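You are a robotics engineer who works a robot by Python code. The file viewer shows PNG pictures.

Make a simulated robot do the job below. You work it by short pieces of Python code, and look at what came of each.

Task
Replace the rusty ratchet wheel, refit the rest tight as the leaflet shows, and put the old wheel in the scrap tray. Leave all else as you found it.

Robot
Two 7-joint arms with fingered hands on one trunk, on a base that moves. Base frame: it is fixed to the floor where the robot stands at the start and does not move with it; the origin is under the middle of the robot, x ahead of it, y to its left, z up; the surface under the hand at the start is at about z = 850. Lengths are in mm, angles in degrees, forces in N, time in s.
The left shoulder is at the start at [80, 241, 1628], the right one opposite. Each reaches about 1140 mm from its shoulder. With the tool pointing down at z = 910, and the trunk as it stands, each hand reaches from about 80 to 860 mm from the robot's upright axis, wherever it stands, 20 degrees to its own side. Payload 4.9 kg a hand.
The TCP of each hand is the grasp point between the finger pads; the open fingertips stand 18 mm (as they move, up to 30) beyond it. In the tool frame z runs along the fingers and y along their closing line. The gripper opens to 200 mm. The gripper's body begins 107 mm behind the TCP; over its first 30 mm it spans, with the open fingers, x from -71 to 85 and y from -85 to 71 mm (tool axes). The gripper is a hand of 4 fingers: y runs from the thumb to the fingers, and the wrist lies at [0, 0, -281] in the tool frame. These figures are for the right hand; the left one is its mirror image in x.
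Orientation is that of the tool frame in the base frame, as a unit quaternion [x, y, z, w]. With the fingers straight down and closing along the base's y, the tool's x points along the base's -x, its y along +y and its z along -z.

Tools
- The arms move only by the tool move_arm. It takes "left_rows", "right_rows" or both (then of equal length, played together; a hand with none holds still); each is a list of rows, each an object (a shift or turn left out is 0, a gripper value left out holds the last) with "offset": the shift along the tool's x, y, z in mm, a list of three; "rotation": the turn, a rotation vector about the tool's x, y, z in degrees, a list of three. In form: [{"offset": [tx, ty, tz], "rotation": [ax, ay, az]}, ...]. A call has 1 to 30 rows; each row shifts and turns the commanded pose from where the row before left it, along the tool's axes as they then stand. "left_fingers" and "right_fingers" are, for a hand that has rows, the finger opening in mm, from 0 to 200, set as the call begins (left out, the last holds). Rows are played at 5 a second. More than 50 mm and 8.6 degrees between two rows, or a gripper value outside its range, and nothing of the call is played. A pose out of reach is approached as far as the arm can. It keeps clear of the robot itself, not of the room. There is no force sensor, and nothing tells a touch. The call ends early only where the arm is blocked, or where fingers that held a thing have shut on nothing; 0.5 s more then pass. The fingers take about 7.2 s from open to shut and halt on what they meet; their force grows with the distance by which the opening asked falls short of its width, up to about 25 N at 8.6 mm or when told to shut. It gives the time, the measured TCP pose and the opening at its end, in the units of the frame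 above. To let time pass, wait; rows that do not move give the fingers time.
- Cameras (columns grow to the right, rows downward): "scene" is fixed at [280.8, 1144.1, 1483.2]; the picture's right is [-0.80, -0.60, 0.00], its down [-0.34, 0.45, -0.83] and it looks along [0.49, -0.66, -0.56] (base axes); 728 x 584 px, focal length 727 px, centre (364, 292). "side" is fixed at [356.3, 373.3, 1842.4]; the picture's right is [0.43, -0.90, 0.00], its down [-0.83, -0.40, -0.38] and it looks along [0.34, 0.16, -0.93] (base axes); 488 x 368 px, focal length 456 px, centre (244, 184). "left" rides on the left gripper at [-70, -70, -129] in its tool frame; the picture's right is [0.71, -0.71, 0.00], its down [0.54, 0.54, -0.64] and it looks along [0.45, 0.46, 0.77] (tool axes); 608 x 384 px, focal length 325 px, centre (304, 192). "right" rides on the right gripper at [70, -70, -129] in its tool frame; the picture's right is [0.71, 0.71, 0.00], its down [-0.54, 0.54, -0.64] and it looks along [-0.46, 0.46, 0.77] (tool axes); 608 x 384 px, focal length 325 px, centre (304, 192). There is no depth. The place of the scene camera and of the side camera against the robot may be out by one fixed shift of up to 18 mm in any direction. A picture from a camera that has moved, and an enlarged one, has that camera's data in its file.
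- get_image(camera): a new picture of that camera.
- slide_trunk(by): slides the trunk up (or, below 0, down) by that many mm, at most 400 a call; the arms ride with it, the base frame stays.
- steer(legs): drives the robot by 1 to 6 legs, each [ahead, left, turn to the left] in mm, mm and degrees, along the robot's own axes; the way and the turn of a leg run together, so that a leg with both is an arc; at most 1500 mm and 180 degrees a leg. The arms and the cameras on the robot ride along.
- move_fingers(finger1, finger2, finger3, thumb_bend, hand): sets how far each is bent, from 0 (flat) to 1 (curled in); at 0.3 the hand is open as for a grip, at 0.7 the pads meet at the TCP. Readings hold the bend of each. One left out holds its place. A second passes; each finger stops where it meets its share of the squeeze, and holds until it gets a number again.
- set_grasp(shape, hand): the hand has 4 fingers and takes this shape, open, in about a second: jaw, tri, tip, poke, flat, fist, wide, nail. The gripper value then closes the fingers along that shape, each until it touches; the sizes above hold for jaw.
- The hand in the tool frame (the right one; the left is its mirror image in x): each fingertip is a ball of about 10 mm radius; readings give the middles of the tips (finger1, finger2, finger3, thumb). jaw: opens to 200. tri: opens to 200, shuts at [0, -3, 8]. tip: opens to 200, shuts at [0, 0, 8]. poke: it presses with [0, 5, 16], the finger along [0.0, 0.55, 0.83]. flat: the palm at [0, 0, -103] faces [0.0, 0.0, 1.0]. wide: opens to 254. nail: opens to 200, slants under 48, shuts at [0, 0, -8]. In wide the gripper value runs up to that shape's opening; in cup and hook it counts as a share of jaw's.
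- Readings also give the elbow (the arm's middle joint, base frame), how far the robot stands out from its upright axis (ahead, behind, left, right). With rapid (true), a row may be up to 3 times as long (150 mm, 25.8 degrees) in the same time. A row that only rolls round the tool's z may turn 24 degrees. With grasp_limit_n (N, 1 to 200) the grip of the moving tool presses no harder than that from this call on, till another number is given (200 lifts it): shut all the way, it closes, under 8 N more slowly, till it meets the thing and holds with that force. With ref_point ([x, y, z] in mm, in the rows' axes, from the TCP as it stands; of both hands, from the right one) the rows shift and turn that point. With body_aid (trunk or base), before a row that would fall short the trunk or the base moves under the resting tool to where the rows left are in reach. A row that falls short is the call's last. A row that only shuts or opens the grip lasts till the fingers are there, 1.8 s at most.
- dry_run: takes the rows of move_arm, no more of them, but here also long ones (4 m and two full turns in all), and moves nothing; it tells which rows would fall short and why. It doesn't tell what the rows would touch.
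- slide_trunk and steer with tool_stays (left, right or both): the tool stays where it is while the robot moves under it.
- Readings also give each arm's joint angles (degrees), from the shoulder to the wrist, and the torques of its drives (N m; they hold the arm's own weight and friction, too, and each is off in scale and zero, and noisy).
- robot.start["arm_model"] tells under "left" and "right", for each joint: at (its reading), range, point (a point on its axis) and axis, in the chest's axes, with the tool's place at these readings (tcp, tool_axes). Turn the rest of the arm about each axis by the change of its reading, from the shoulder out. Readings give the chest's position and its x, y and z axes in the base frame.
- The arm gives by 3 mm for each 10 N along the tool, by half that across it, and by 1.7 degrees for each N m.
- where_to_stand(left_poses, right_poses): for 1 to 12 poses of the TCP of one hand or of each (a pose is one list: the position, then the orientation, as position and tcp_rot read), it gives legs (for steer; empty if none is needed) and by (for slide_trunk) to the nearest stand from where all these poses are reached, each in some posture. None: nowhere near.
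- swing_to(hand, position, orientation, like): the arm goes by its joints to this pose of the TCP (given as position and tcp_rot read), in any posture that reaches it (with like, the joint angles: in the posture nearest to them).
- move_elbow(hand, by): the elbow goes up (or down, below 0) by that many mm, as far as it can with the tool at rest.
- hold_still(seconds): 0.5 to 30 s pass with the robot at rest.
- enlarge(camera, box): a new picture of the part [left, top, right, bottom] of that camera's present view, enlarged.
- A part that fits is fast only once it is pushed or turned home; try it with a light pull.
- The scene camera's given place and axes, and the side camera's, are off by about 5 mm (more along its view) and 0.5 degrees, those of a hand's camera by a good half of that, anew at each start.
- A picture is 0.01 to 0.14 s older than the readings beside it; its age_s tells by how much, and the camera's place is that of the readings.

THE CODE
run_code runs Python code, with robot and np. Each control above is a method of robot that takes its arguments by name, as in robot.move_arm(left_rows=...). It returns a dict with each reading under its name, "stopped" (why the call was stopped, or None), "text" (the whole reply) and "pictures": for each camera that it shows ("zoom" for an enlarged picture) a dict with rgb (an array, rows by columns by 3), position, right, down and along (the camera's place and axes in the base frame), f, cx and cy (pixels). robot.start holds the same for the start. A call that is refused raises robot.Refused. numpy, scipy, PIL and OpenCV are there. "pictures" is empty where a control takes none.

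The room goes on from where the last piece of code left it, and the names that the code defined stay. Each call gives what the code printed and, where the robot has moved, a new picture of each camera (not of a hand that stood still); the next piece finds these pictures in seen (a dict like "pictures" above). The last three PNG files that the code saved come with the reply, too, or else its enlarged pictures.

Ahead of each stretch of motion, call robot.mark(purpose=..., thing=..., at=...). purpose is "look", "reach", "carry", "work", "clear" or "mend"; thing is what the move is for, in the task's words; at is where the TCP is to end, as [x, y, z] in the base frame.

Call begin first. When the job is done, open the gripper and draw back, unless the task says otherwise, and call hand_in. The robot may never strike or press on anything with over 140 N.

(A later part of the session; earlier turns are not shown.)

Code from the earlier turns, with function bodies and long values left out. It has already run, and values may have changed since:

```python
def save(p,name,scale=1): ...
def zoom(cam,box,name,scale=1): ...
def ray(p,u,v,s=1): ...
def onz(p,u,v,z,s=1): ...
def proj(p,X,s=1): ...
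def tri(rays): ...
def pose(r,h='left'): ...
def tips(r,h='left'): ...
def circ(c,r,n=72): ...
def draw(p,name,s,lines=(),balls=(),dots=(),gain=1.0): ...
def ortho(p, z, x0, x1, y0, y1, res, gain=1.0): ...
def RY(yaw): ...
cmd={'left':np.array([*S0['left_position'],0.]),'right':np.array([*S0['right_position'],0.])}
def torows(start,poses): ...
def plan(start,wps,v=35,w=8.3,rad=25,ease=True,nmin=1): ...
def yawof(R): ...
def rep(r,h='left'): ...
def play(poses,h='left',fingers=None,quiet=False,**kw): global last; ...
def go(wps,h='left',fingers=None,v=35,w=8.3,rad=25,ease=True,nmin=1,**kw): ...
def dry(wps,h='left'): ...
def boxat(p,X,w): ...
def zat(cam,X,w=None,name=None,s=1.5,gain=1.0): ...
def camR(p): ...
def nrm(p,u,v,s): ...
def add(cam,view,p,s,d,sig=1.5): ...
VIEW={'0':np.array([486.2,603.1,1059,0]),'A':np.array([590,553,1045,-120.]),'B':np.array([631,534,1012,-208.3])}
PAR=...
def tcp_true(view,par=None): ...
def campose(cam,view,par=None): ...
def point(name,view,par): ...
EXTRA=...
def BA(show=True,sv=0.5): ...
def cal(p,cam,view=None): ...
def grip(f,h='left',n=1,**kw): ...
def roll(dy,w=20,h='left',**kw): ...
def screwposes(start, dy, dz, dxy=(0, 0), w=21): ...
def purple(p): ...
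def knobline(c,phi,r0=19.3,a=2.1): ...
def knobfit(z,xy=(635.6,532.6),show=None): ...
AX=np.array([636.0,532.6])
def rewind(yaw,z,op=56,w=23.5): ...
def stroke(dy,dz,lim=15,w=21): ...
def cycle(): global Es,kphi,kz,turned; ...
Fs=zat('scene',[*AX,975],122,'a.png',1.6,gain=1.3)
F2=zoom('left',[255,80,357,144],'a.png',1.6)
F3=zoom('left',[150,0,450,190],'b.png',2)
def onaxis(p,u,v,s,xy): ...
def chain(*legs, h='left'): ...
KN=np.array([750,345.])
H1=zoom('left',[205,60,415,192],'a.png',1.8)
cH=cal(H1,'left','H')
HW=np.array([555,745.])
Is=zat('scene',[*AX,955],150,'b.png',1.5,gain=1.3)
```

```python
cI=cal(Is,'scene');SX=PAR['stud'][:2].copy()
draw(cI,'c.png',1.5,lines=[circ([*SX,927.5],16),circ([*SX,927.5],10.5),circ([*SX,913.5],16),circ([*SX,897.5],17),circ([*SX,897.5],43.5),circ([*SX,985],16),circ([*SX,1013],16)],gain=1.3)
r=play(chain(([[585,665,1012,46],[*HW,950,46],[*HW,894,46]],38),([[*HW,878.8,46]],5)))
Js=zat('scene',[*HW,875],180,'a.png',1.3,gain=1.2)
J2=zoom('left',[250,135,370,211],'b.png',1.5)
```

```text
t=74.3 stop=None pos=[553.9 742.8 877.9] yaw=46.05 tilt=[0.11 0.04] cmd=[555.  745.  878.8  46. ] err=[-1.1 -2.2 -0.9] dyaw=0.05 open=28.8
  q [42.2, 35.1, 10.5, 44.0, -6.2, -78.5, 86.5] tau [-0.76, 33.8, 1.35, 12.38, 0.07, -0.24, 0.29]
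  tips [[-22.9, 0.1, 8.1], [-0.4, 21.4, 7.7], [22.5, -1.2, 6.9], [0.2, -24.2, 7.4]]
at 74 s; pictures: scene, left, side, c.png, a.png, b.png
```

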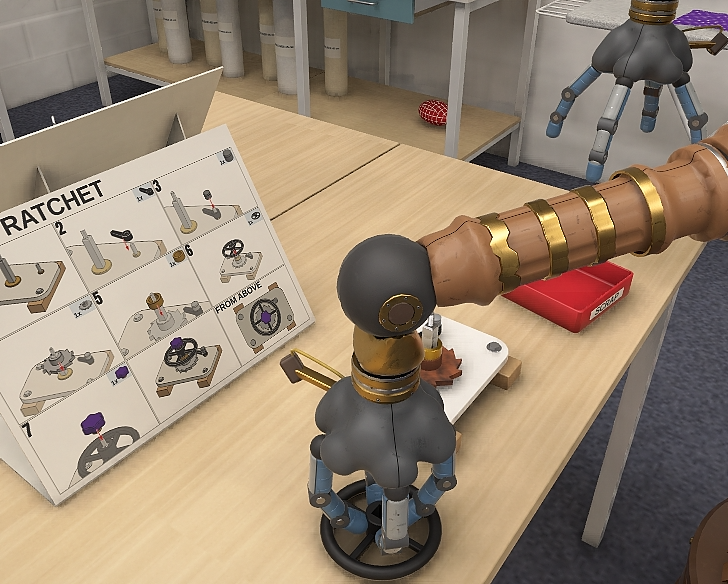

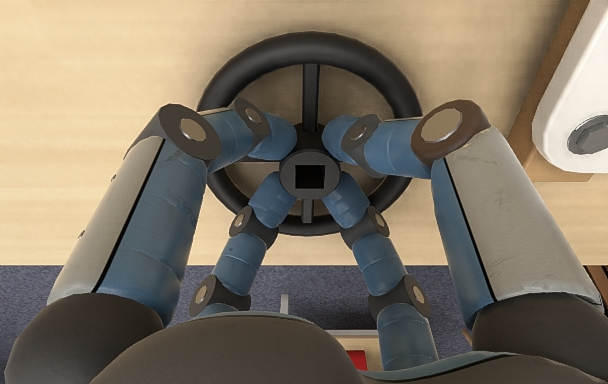

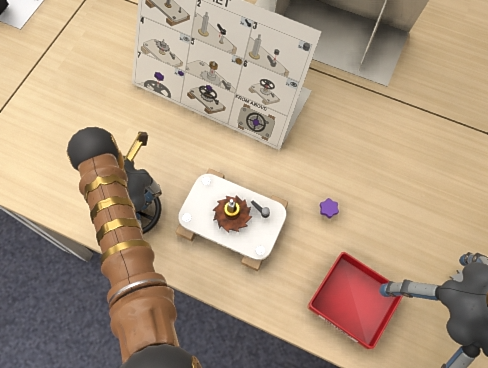

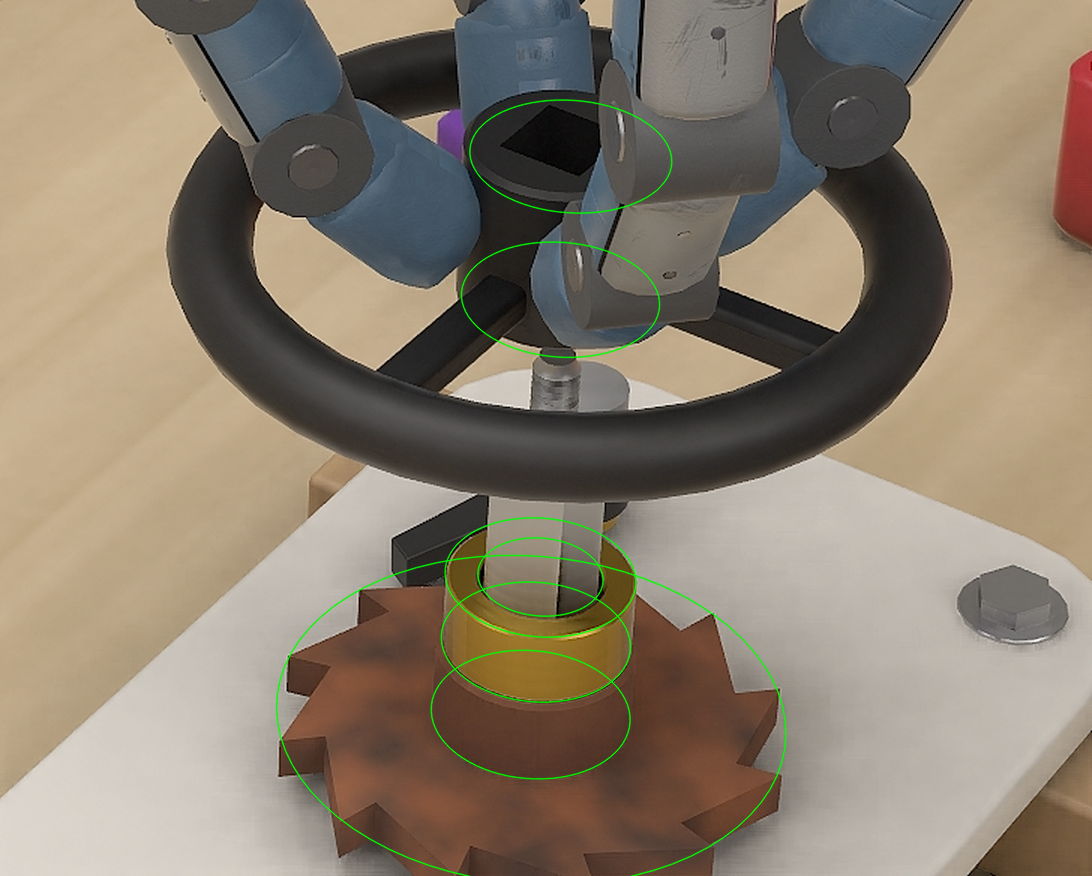

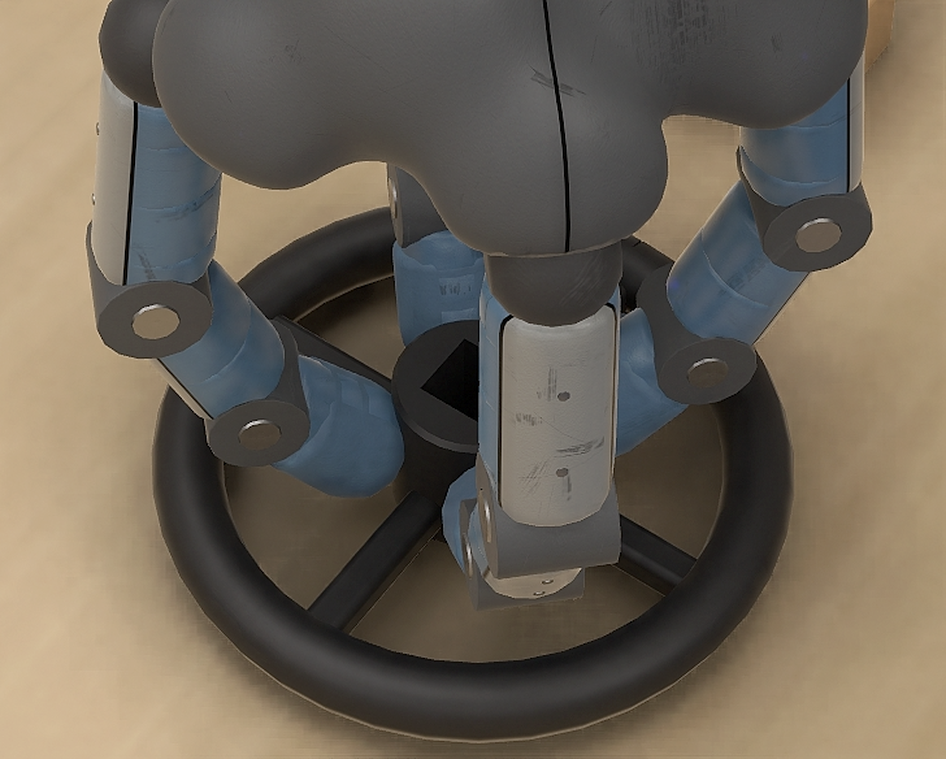

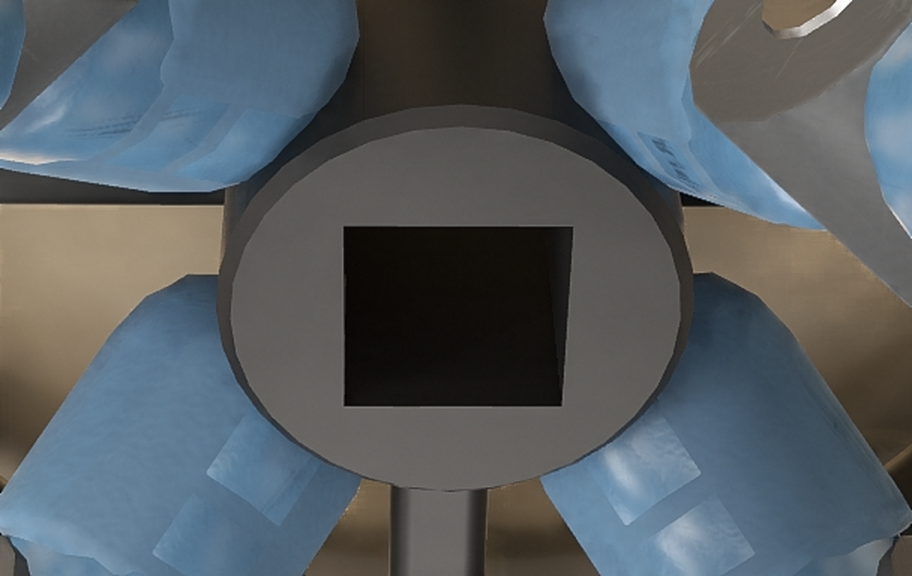

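```python
Jside=zat('side',[635,520,915],name='c.png',s=2,gain=1.2)
robot.mark(purpose='clear',thing='handwheel',at=[555,745,940])
grip(48,quiet=True)
robot.mark(purpose='reach',thing='brass spacer',at=[635.6,532.8,931.3])
r=play(chain(([[*HW,965,46],[595,640,1015,46],[635.6,532.8,1015,46],[635.6,532.8,955,46]],38)))
VIEW['K']=cmd['left'].copy()
K1=zoom('left',[195,80,425,225],'a.png',1.8);Ks=zat('scene',[*AX,945],150,'b.png',1.5,gain=1.3)
```

```text
t=79.2 stop=None pos=[635.2 533.2 955.5] yaw=46.05 tilt=[0.11 0.04] cmd=[635.6 532.8 955.   46. ] err=[-0.4  0.4  0.5] dyaw=0.05 open=48.2
  q [22.8, 22.3, 7.2, 75.0, -2.8, -96.9, 106.2] tau [-0.19, 27.64, 0.91, 12.77, 0.1, -0.22, 0.18]
  tips [[-34.4, -0.6, 8.4], [-0.4, 32.8, 7.7], [32.9, 0.5, 7.5], [0.1, -33.4, 8.2]]
at 79 s; pictures: scene, left, side, c.png, a.png, b.png
```

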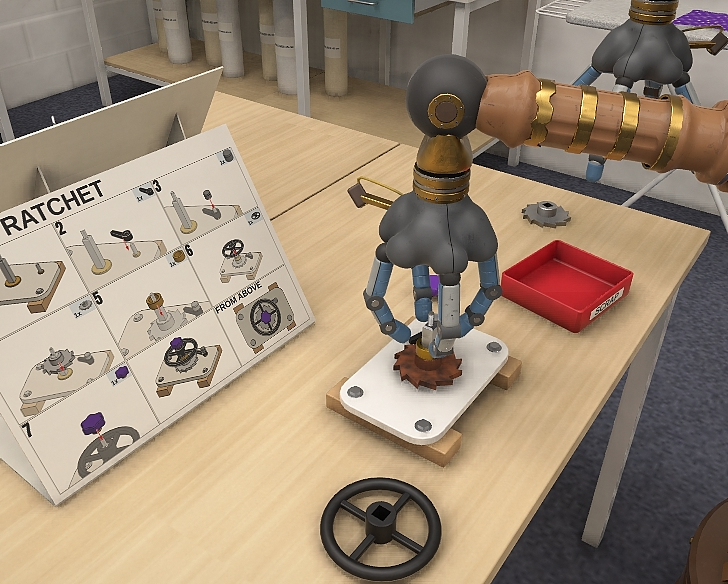

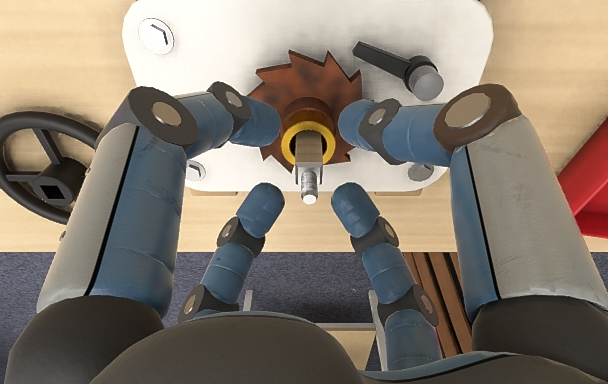

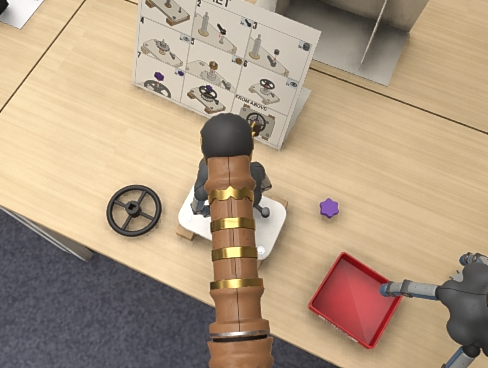

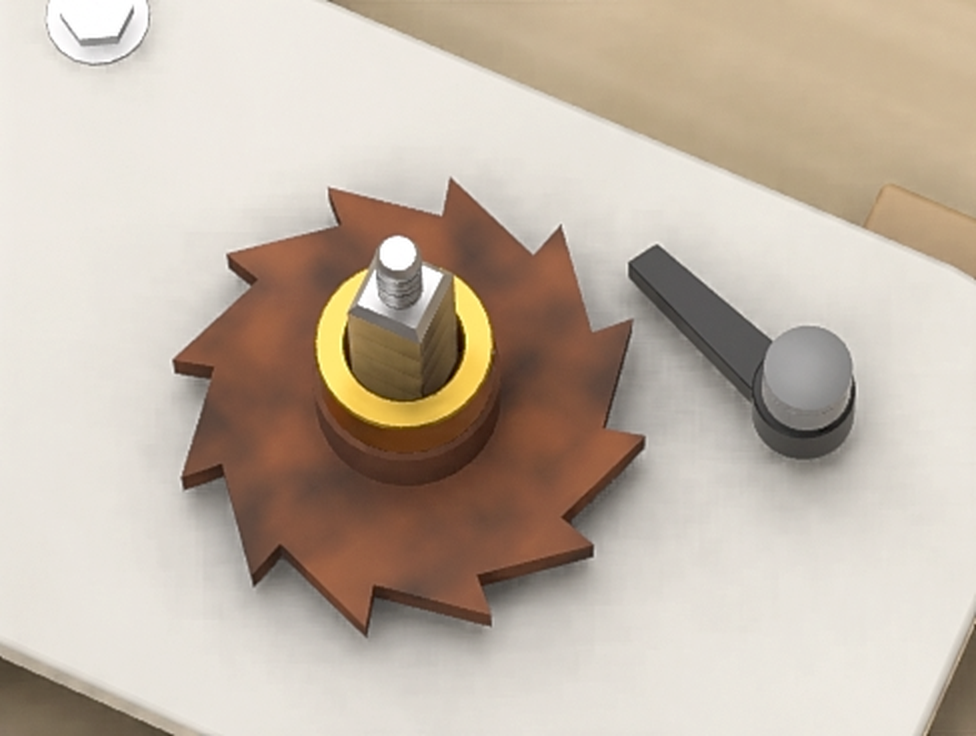

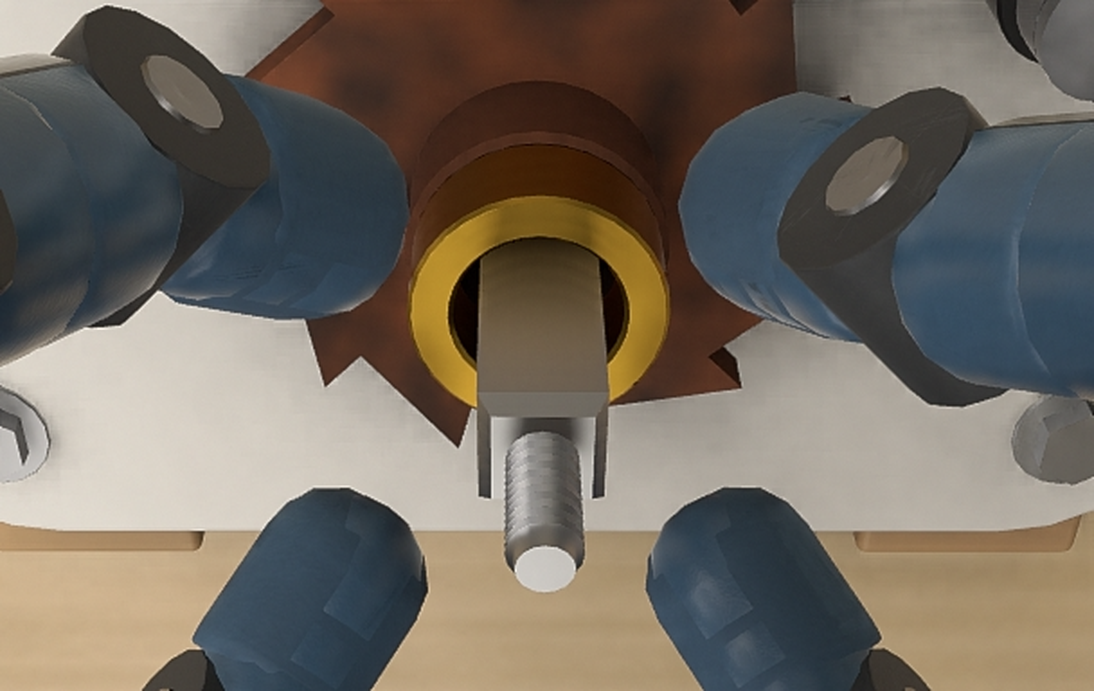

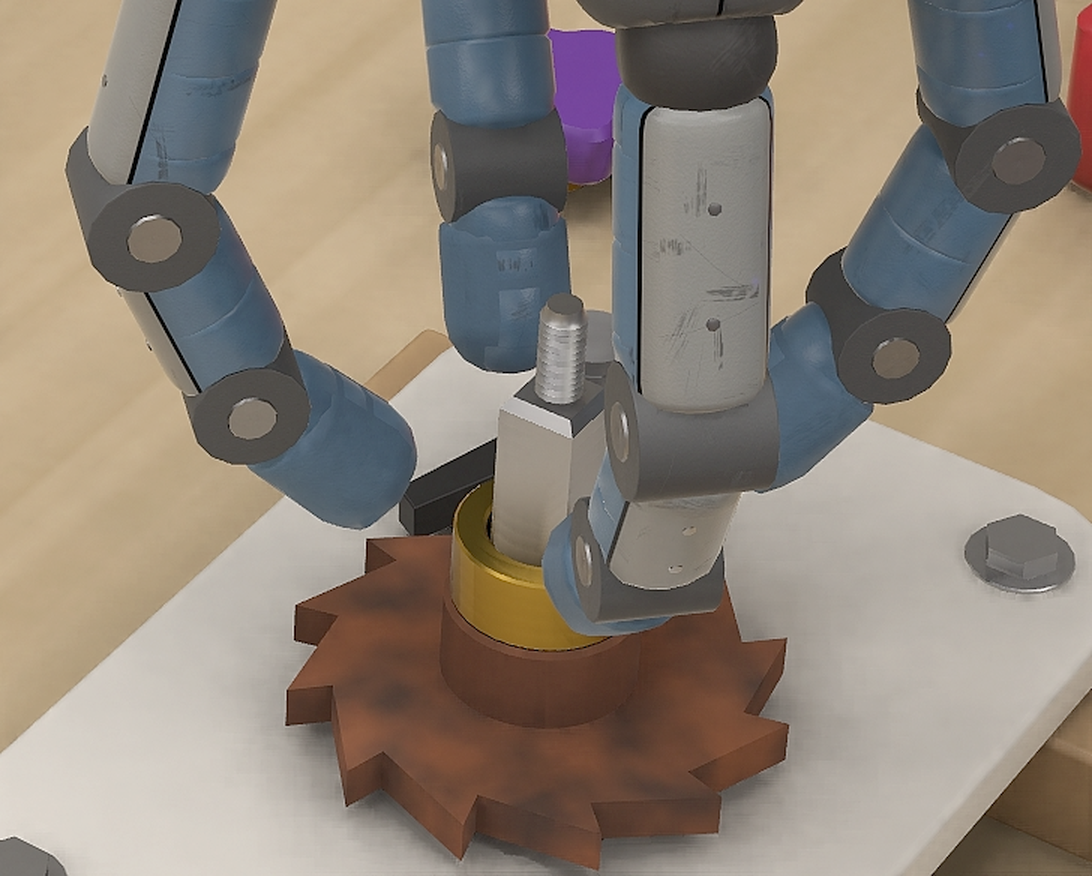

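```python
cK=cal(K1,'left','K');print(onz(cK,545,568,973.7,1.8),[onz(cK,*q,952.5,1.8) for q in[(478,392),(609,392),(604,497),(479,497)]])
add('left','K',K1,1.8,dict(stud=(545,568)))
add('side',None,Jside,2,dict(stud=(397,252)))
r=go([[635.6,532.8,931.3,46]],v=10,quiet=True)
r=grip(0,grasp_limit_n=10)
L1=zoom('left',[250,125,370,201],'c.png',1.5)
SP=np.array([745,245.])
robot.mark(purpose='carry',thing='brass spacer',at=[745,245,868.5])
r=go([[635.6,532.8,1003,46]],v=14)
VIEW['L']=cmd['left'].copy()
L2=zoom('left',[250,125,370,201],'a.png',1.5);Ls=zat('scene',[*AX,950],150,'b.png',1.5,gain=1.3)
```

```text
[635.72 532.66 973.7 ] [array([641.9 , 539.67, 952.5 ]), array([642.18, 525.77, 952.5 ]), array([627.98, 525.49, 952.5 ]), array([627.7 , 539.49, 952.5 ])]
t=82.0 stop=None pos=[634.7 533.7 932.2] yaw=46.05 tilt=[0.11 0.04] cmd=[635.6 532.8 931.3  46. ] err=[-0.9  0.9  0.9] dyaw=0.05 open=25.5
  q [22.8, 22.3, 7.4, 71.5, -2.9, -93.5, 106.2] tau [0.15, 29.07, 1.44, 12.28, -0.19, -0.14, 0.19]
  tips [[-24.6, -0.3, 7.7], [0.2, 22.7, 8.0], [22.3, -0.5, 9.9], [0.0, -23.1, 7.8]]
t=83.7 stop=None pos=[ 635.   532.3 1004. ] yaw=46.05 tilt=[0. 0.] cmd=[ 635.6  532.8 1003.    46. ] err=[-0.6 -0.5  1. ] dyaw=0.05 open=25.6
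  q [22.2, 22.8, 7.8, 80.8, -3.2, -103.2, 105.9] tau [0.1, 28.54, 1.4, 12.56, -0.01, -0.3, 0.26]
  tips [[-24.6, -0.3, 7.7], [0.2, 22.7, 8.0], [22.3, -0.5, 9.9], [0.0, -23.1, 7.8]]
at 84 s; pictures: scene, left, side, c.png, a.png, b.png
```

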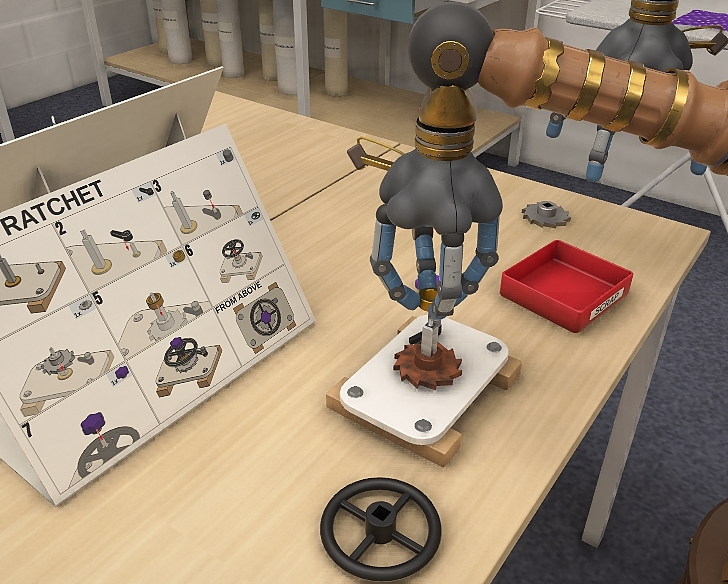

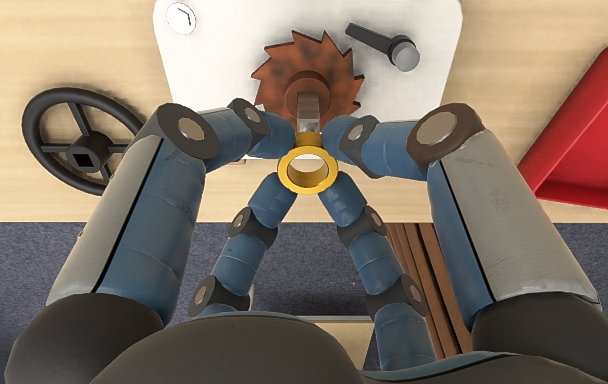

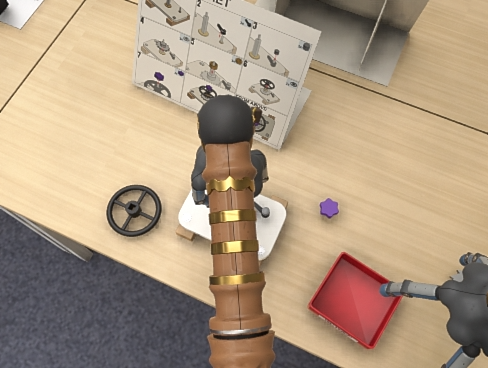

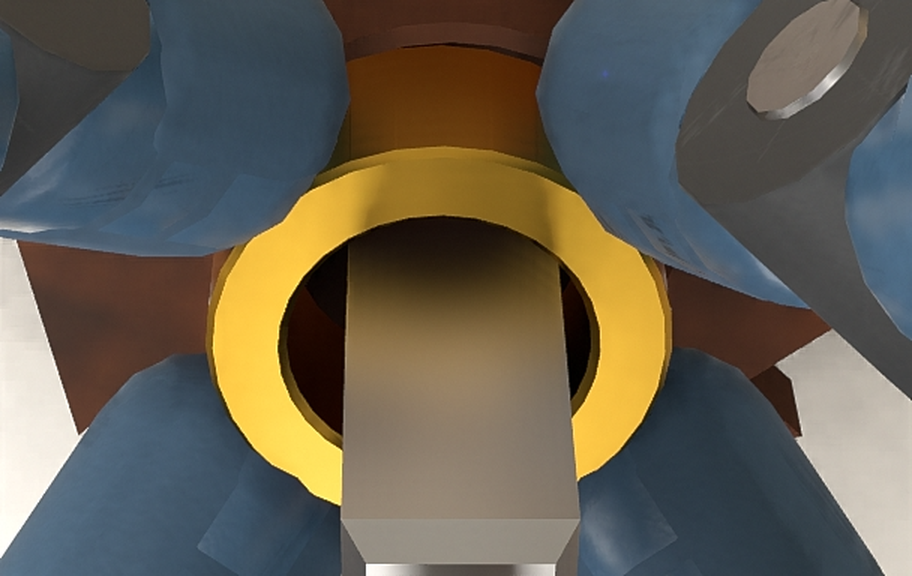

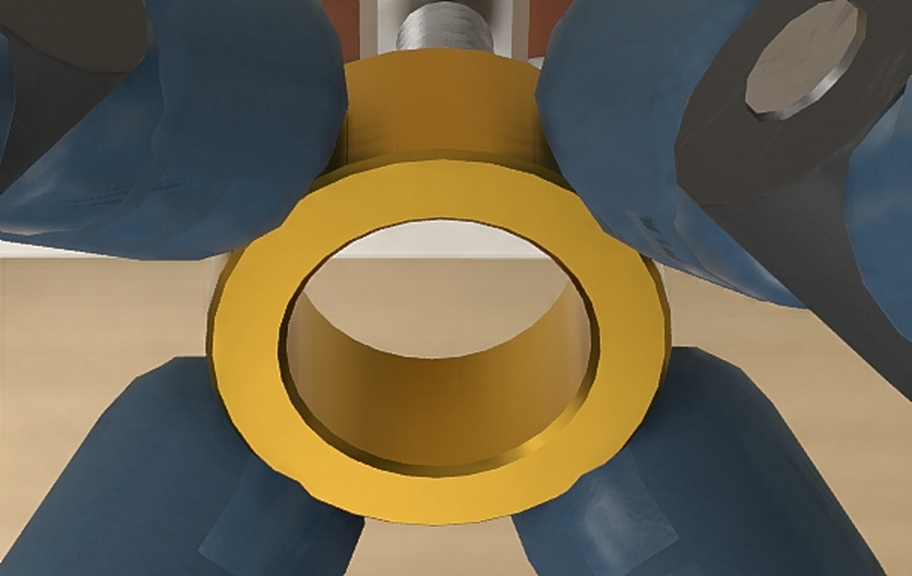

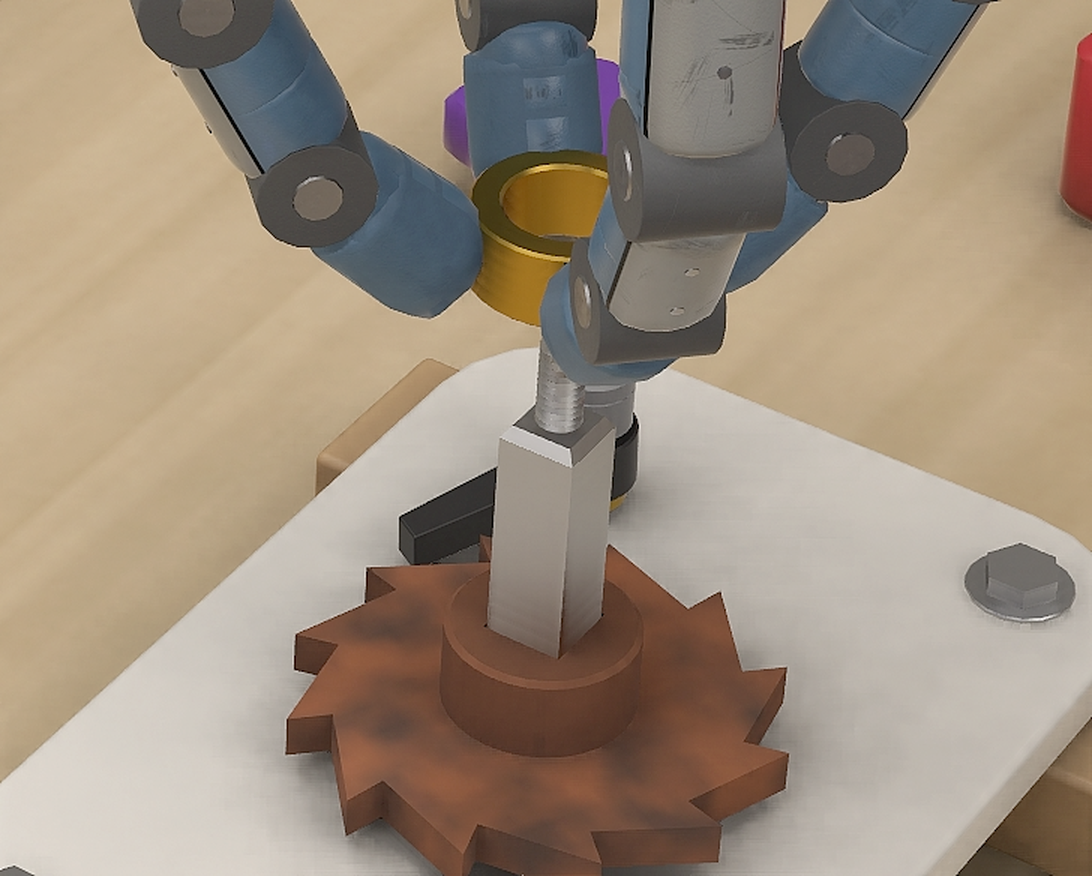

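```python
Ts=zat('scene',[585,222,870],170,'a.png',1.3);Tside=zat('side',[585,222,870],150,'b.png',1.8)
SP=np.array([612,362.])
dry([[*SP,960,46],[*SP,868.5,46]])
```

```text
every row is in reach
left fingertips at the last pose, as now bent (base frame): [[627.0, 379.0, 861.0], [594.0, 378.0, 861.0], [595.0, 346.0, 860.0], [627.0, 346.0, 861.0]]
at 84 s; pictures: scene, side, a.png, b.png
```

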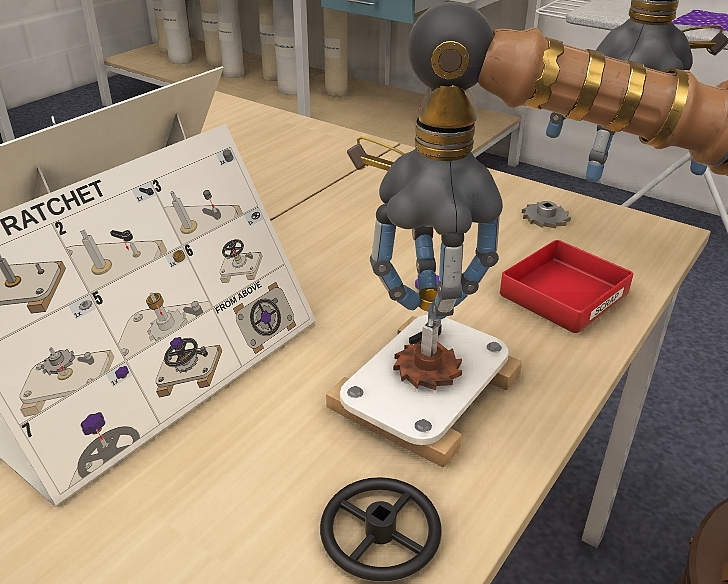

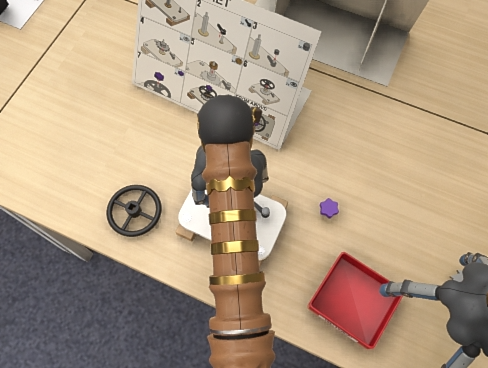

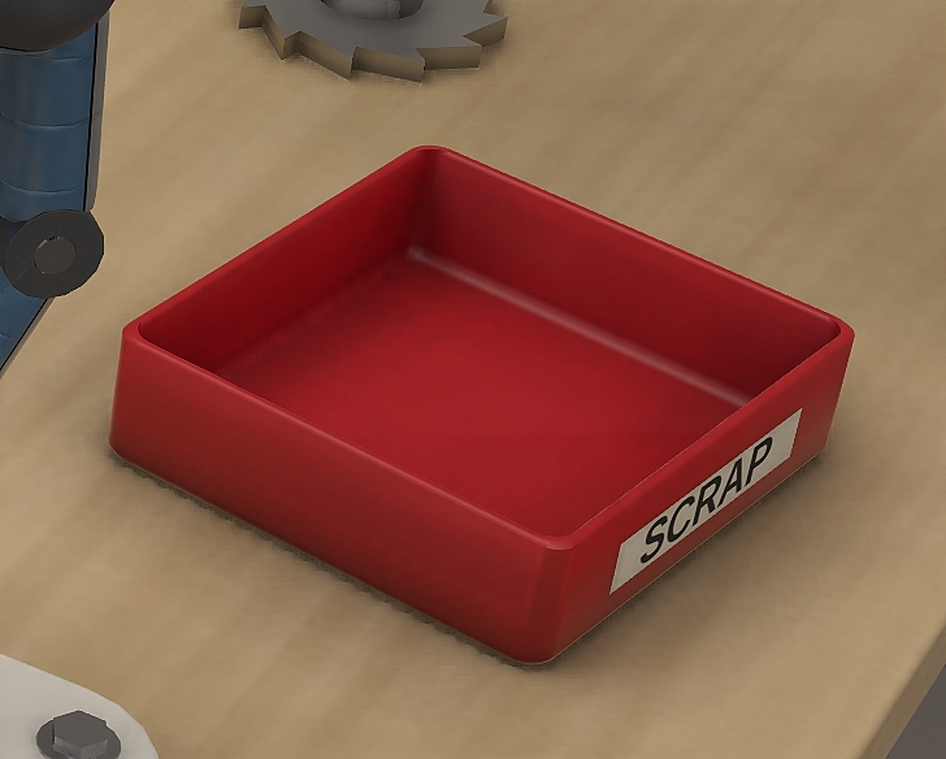

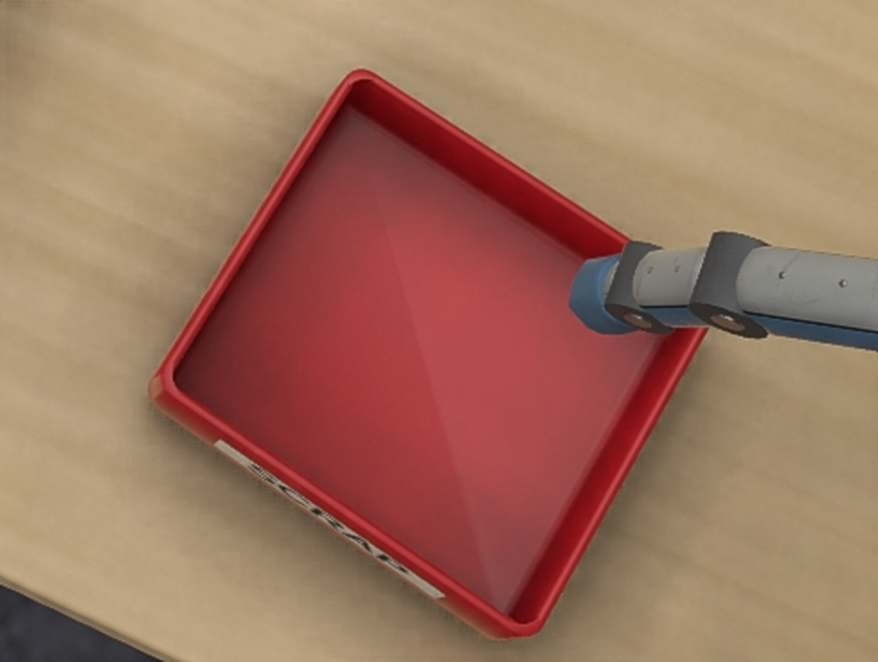

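```python
BA(False,sv=.8)
for k in PAR:
    if k[0] in 'Vhskm': print(k,PAR[k])
a,b=cal(Ts,'scene'),cal(Tside,'side')
TC=[tri([ray(a,*p,1.3),ray(b,*q,1.8)]) for p,q in[((130,330),(360,75)),((556,543),(166,382)),((846,327),(527,629))]]
print(TC);TR=(TC[0][0]+TC[2][0])/2;print(TR,onz(a,430,149,TR[2],1.3))
```

```text
rms 0.4782675095561874 []
scene [ 6.44 -4.67  0.62  0.05  0.41  0.05]
side [ 3.12  0.65 -3.15 -0.11 -0.21  0.17]
mount [-2.73  1.16 -4.35  0.27 -0.09 -0.15]
knob [635.7  532.94 982.47]
V:0 [ 0.26 -0.05 -0.02 -0.01 -0.03 -0.01]
V:A [0.27 1.12 0.26 0.03 0.09 0.06]
V:B [-0.45 -0.93  0.34 -0.02 -0.01  0.02]
hA [642.74 540.23 957.72]
hB [643.15 525.58 957.98]
hD [628.16 540.11 958.14]
stud [635.6  532.79 974.12]
V:F [-0.42  0.82 -0.53 -0.02 -0.07 -0.06]
V:H [ 0.58 -1.08 -0.3  -0.02  0.01  0.01]
V:I [-0. -0.  0.  0.  0. -0.]
V:K [-0.29  0.13  0.25 -0.   -0.   -0.  ]
V:L [0. 0. 0. 0. 0. 0.]
[(array([661.27, 282.08, 889.27]), [0.14, 0.14]), (array([530.84, 303.49, 888.19]), [0.09, 0.09]), (array([508.27, 163.13, 888.73]), [0.56, 0.56])]
[584.77 222.61 889.  ] [637.03 143.66 889.  ]
at 84 s; pictures: none, as the robot has not moved
```

```python
SP=np.array([745,245.])
Nr=zoom('right',[98,30,200,130],'d.png',1.5)
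Lp=np.array(chain(([[715,325,1000,46],[*SP,945,46],[*SP,884,46]],38),([[*SP,868.5,46]],5)))
Rp=list(plan(cmd['right'],[[640,-260,1054,0]],v=42));Rp+= [Rp[-1]]*(len(Lp)-len(Rp))
a=dict(left_rows=torows(cmd['left'],Lp),right_rows=torows(cmd['right'],Rp))
d=robot.dry_run(**a);print(len(Lp),d['text'])
if d['text'].startswith('every row'):
    robot.mark(purpose='carry',thing='brass spacer',at=[745,245,868.5])
    last=robot.move_arm(**a);cmd['left']=Lp[-1].copy();cmd['right']=np.array(Rp[-1]);rep(last);rep(last,'right')
    Ms=zat('scene',[*SP,865],122,'a.png',1.4,gain=1.2);M2=zoom('left',[250,125,370,201],'b.png',1.5)
```

```text
16 every row is in reach
left fingertips at the last pose, as now bent (base frame): [[760.0, 262.0, 860.0], [727.0, 261.0, 860.0], [728.0, 229.0, 859.0], [760.0, 229.0, 860.0]]
right fingertips at the last pose, as now bent (base frame): [[530.0, -261.0, 1048.0], [639.0, -152.0, 1048.0], [748.0, -261.0, 1047.0], [639.0, -371.0, 1047.0]]
t=87.9 stop=None pos=[743.7 244.  868.9] yaw=46.05 tilt=[0.11 0.04] cmd=[745.  245.  868.5  46. ] err=[-1.3 -1.   0.4] dyaw=0.05 open=25.5
  q [-0.6, 29.9, 1.8, 50.8, -0.9, -80.6, 135.3] tau [-0.06, 28.33, 1.52, 9.97, -0.04, 0.02, 0.18]
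  tips [[-23.1, 0.0, 7.0], [-0.2, 22.5, 8.4], [22.3, 0.2, 8.2], [0.0, -23.1, 7.8]]
t=87.9 stop=None pos=[ 640.  -261.2 1055. ] yaw=0.00 tilt=[0.11 0.  ] cmd=[ 640. -260. 1054.    0.] err=[ 0.  -1.2  1. ] dyaw=0.00 open=199.8
  q [-19.2, 17.2, 26.3, 98.2, -8.2, -113.4, -99.3] tau [-0.79, 20.76, -2.89, 13.02, -0.08, -0.36, 0.22]
  tips [[109.7, -0.1, 8.4], [-0.7, 109.9, 8.1], [-109.3, -0.5, 7.4], [0.2, -110.3, 7.7]]
at 88 s; pictures: scene, right, left, side, d.png, a.png, b.png
```

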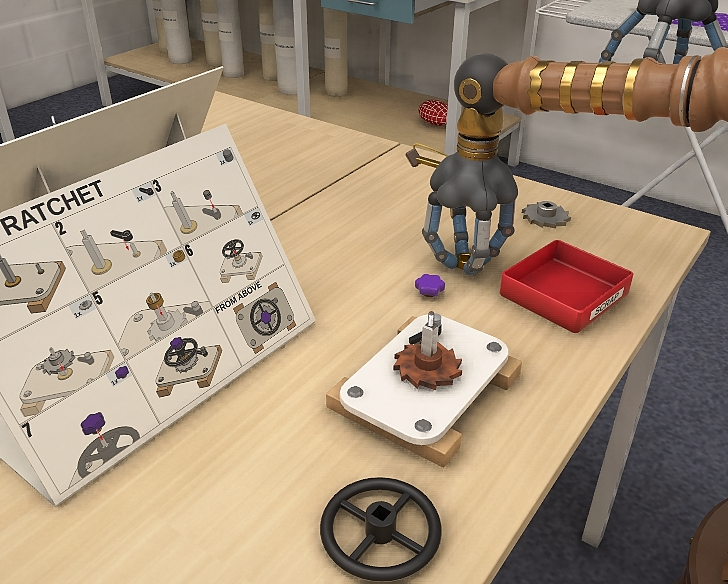

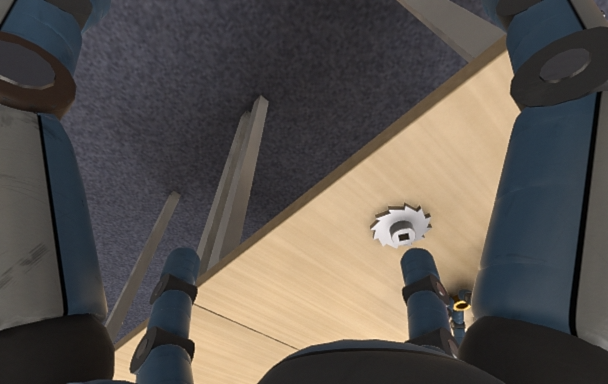

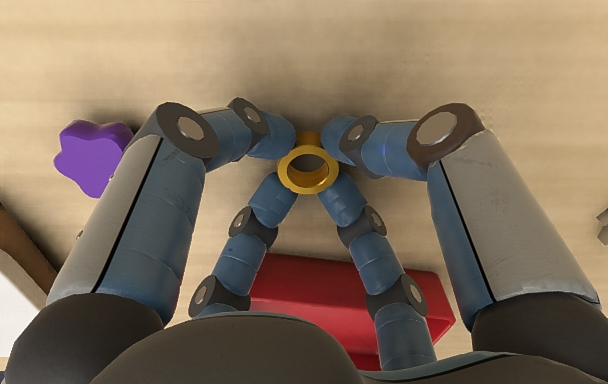

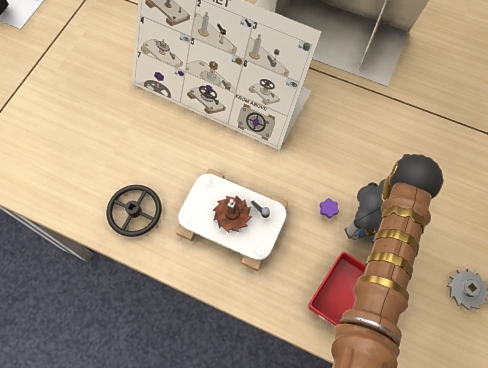

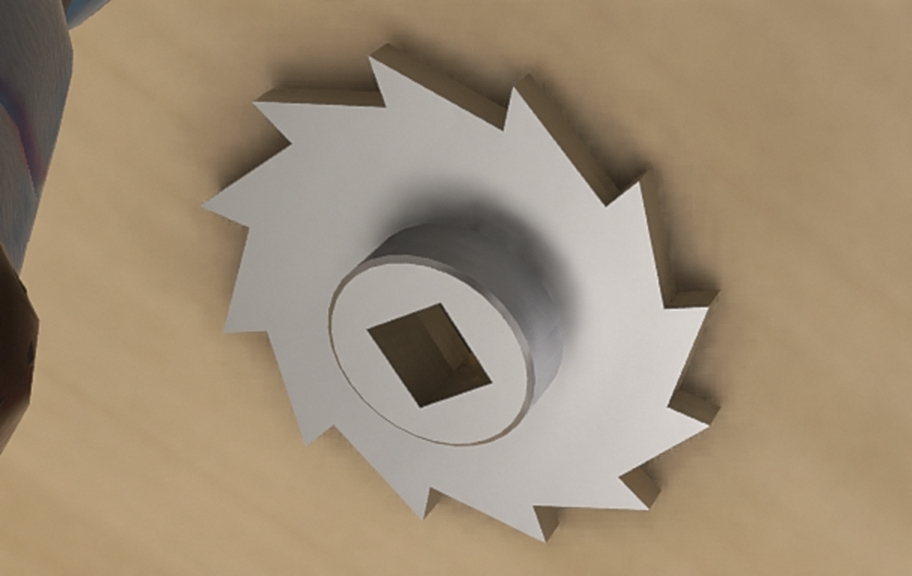

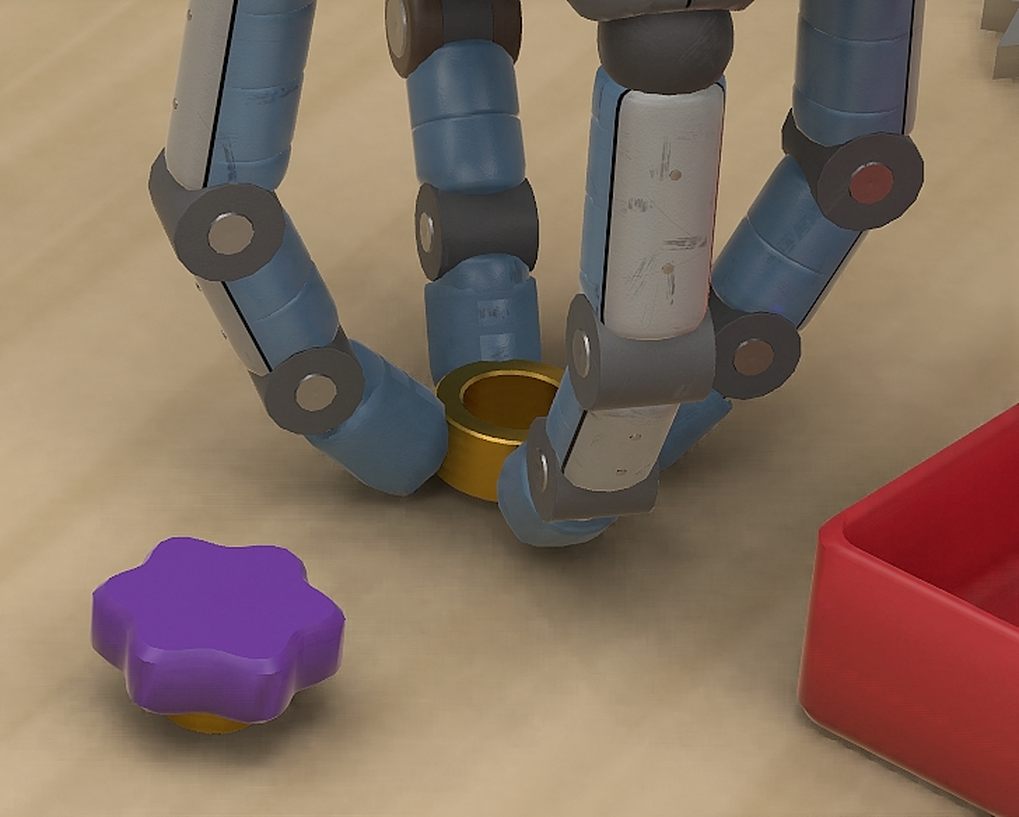

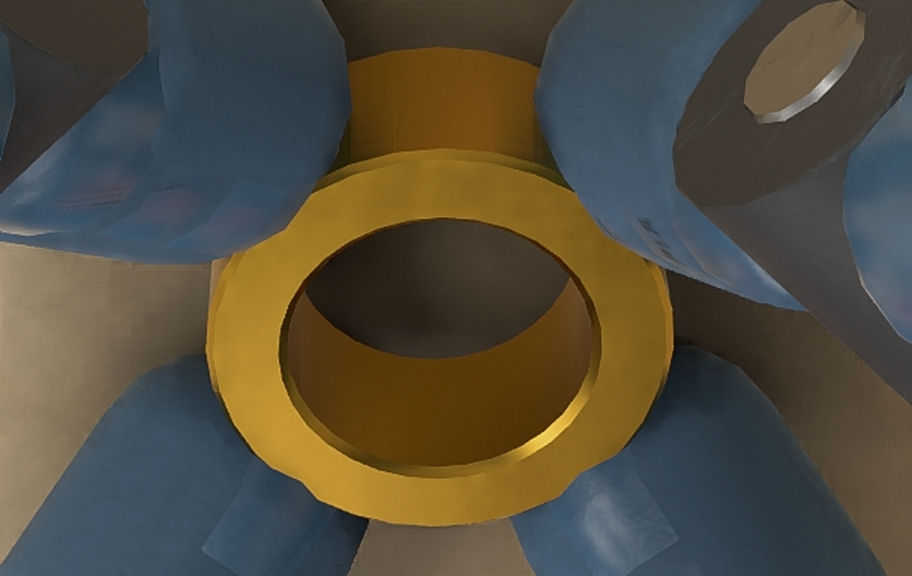

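```python
robot.mark(purpose='clear',thing='brass spacer',at=[745,245,940])
grip(48,quiet=True)
robot.mark(purpose='reach',thing='rusty ratchet wheel',at=[635.5,533.2,917.3])
r=play(chain(([[*SP,960,46],[675,430,1015,46],[635.5,533.2,1015,46],[635.5,533.2,935,46]],38),([[635.5,533.2,917.3,46]],7)))
VIEW['N']=cmd['left'].copy()
N1=zoom('left',[195,100,425,245],'a.png',1.8);N1s=zat('scene',[*AX,925],150,'b.png',1.4,gain=1.3)
```

```text
t=93.2 stop=None pos=[634.9 534.  918.1] yaw=46.01 tilt=[ 0.15 -0.06] cmd=[635.5 533.2 917.3  46. ] err=[-0.6  0.8  0.8] dyaw=0.01 open=47.6
  q [23.8, 22.7, 6.1, 69.1, -2.4, -91.6, 106.5] tau [-0.2, 27.09, 1.73, 11.79, 0.09, -0.17, 0.28]
  tips [[-33.1, -0.2, 8.5], [0.6, 33.7, 7.4], [34.6, -0.1, 8.2], [0.0, -34.1, 7.4]]
at 93 s; pictures: scene, left, side, a.png, b.png
```

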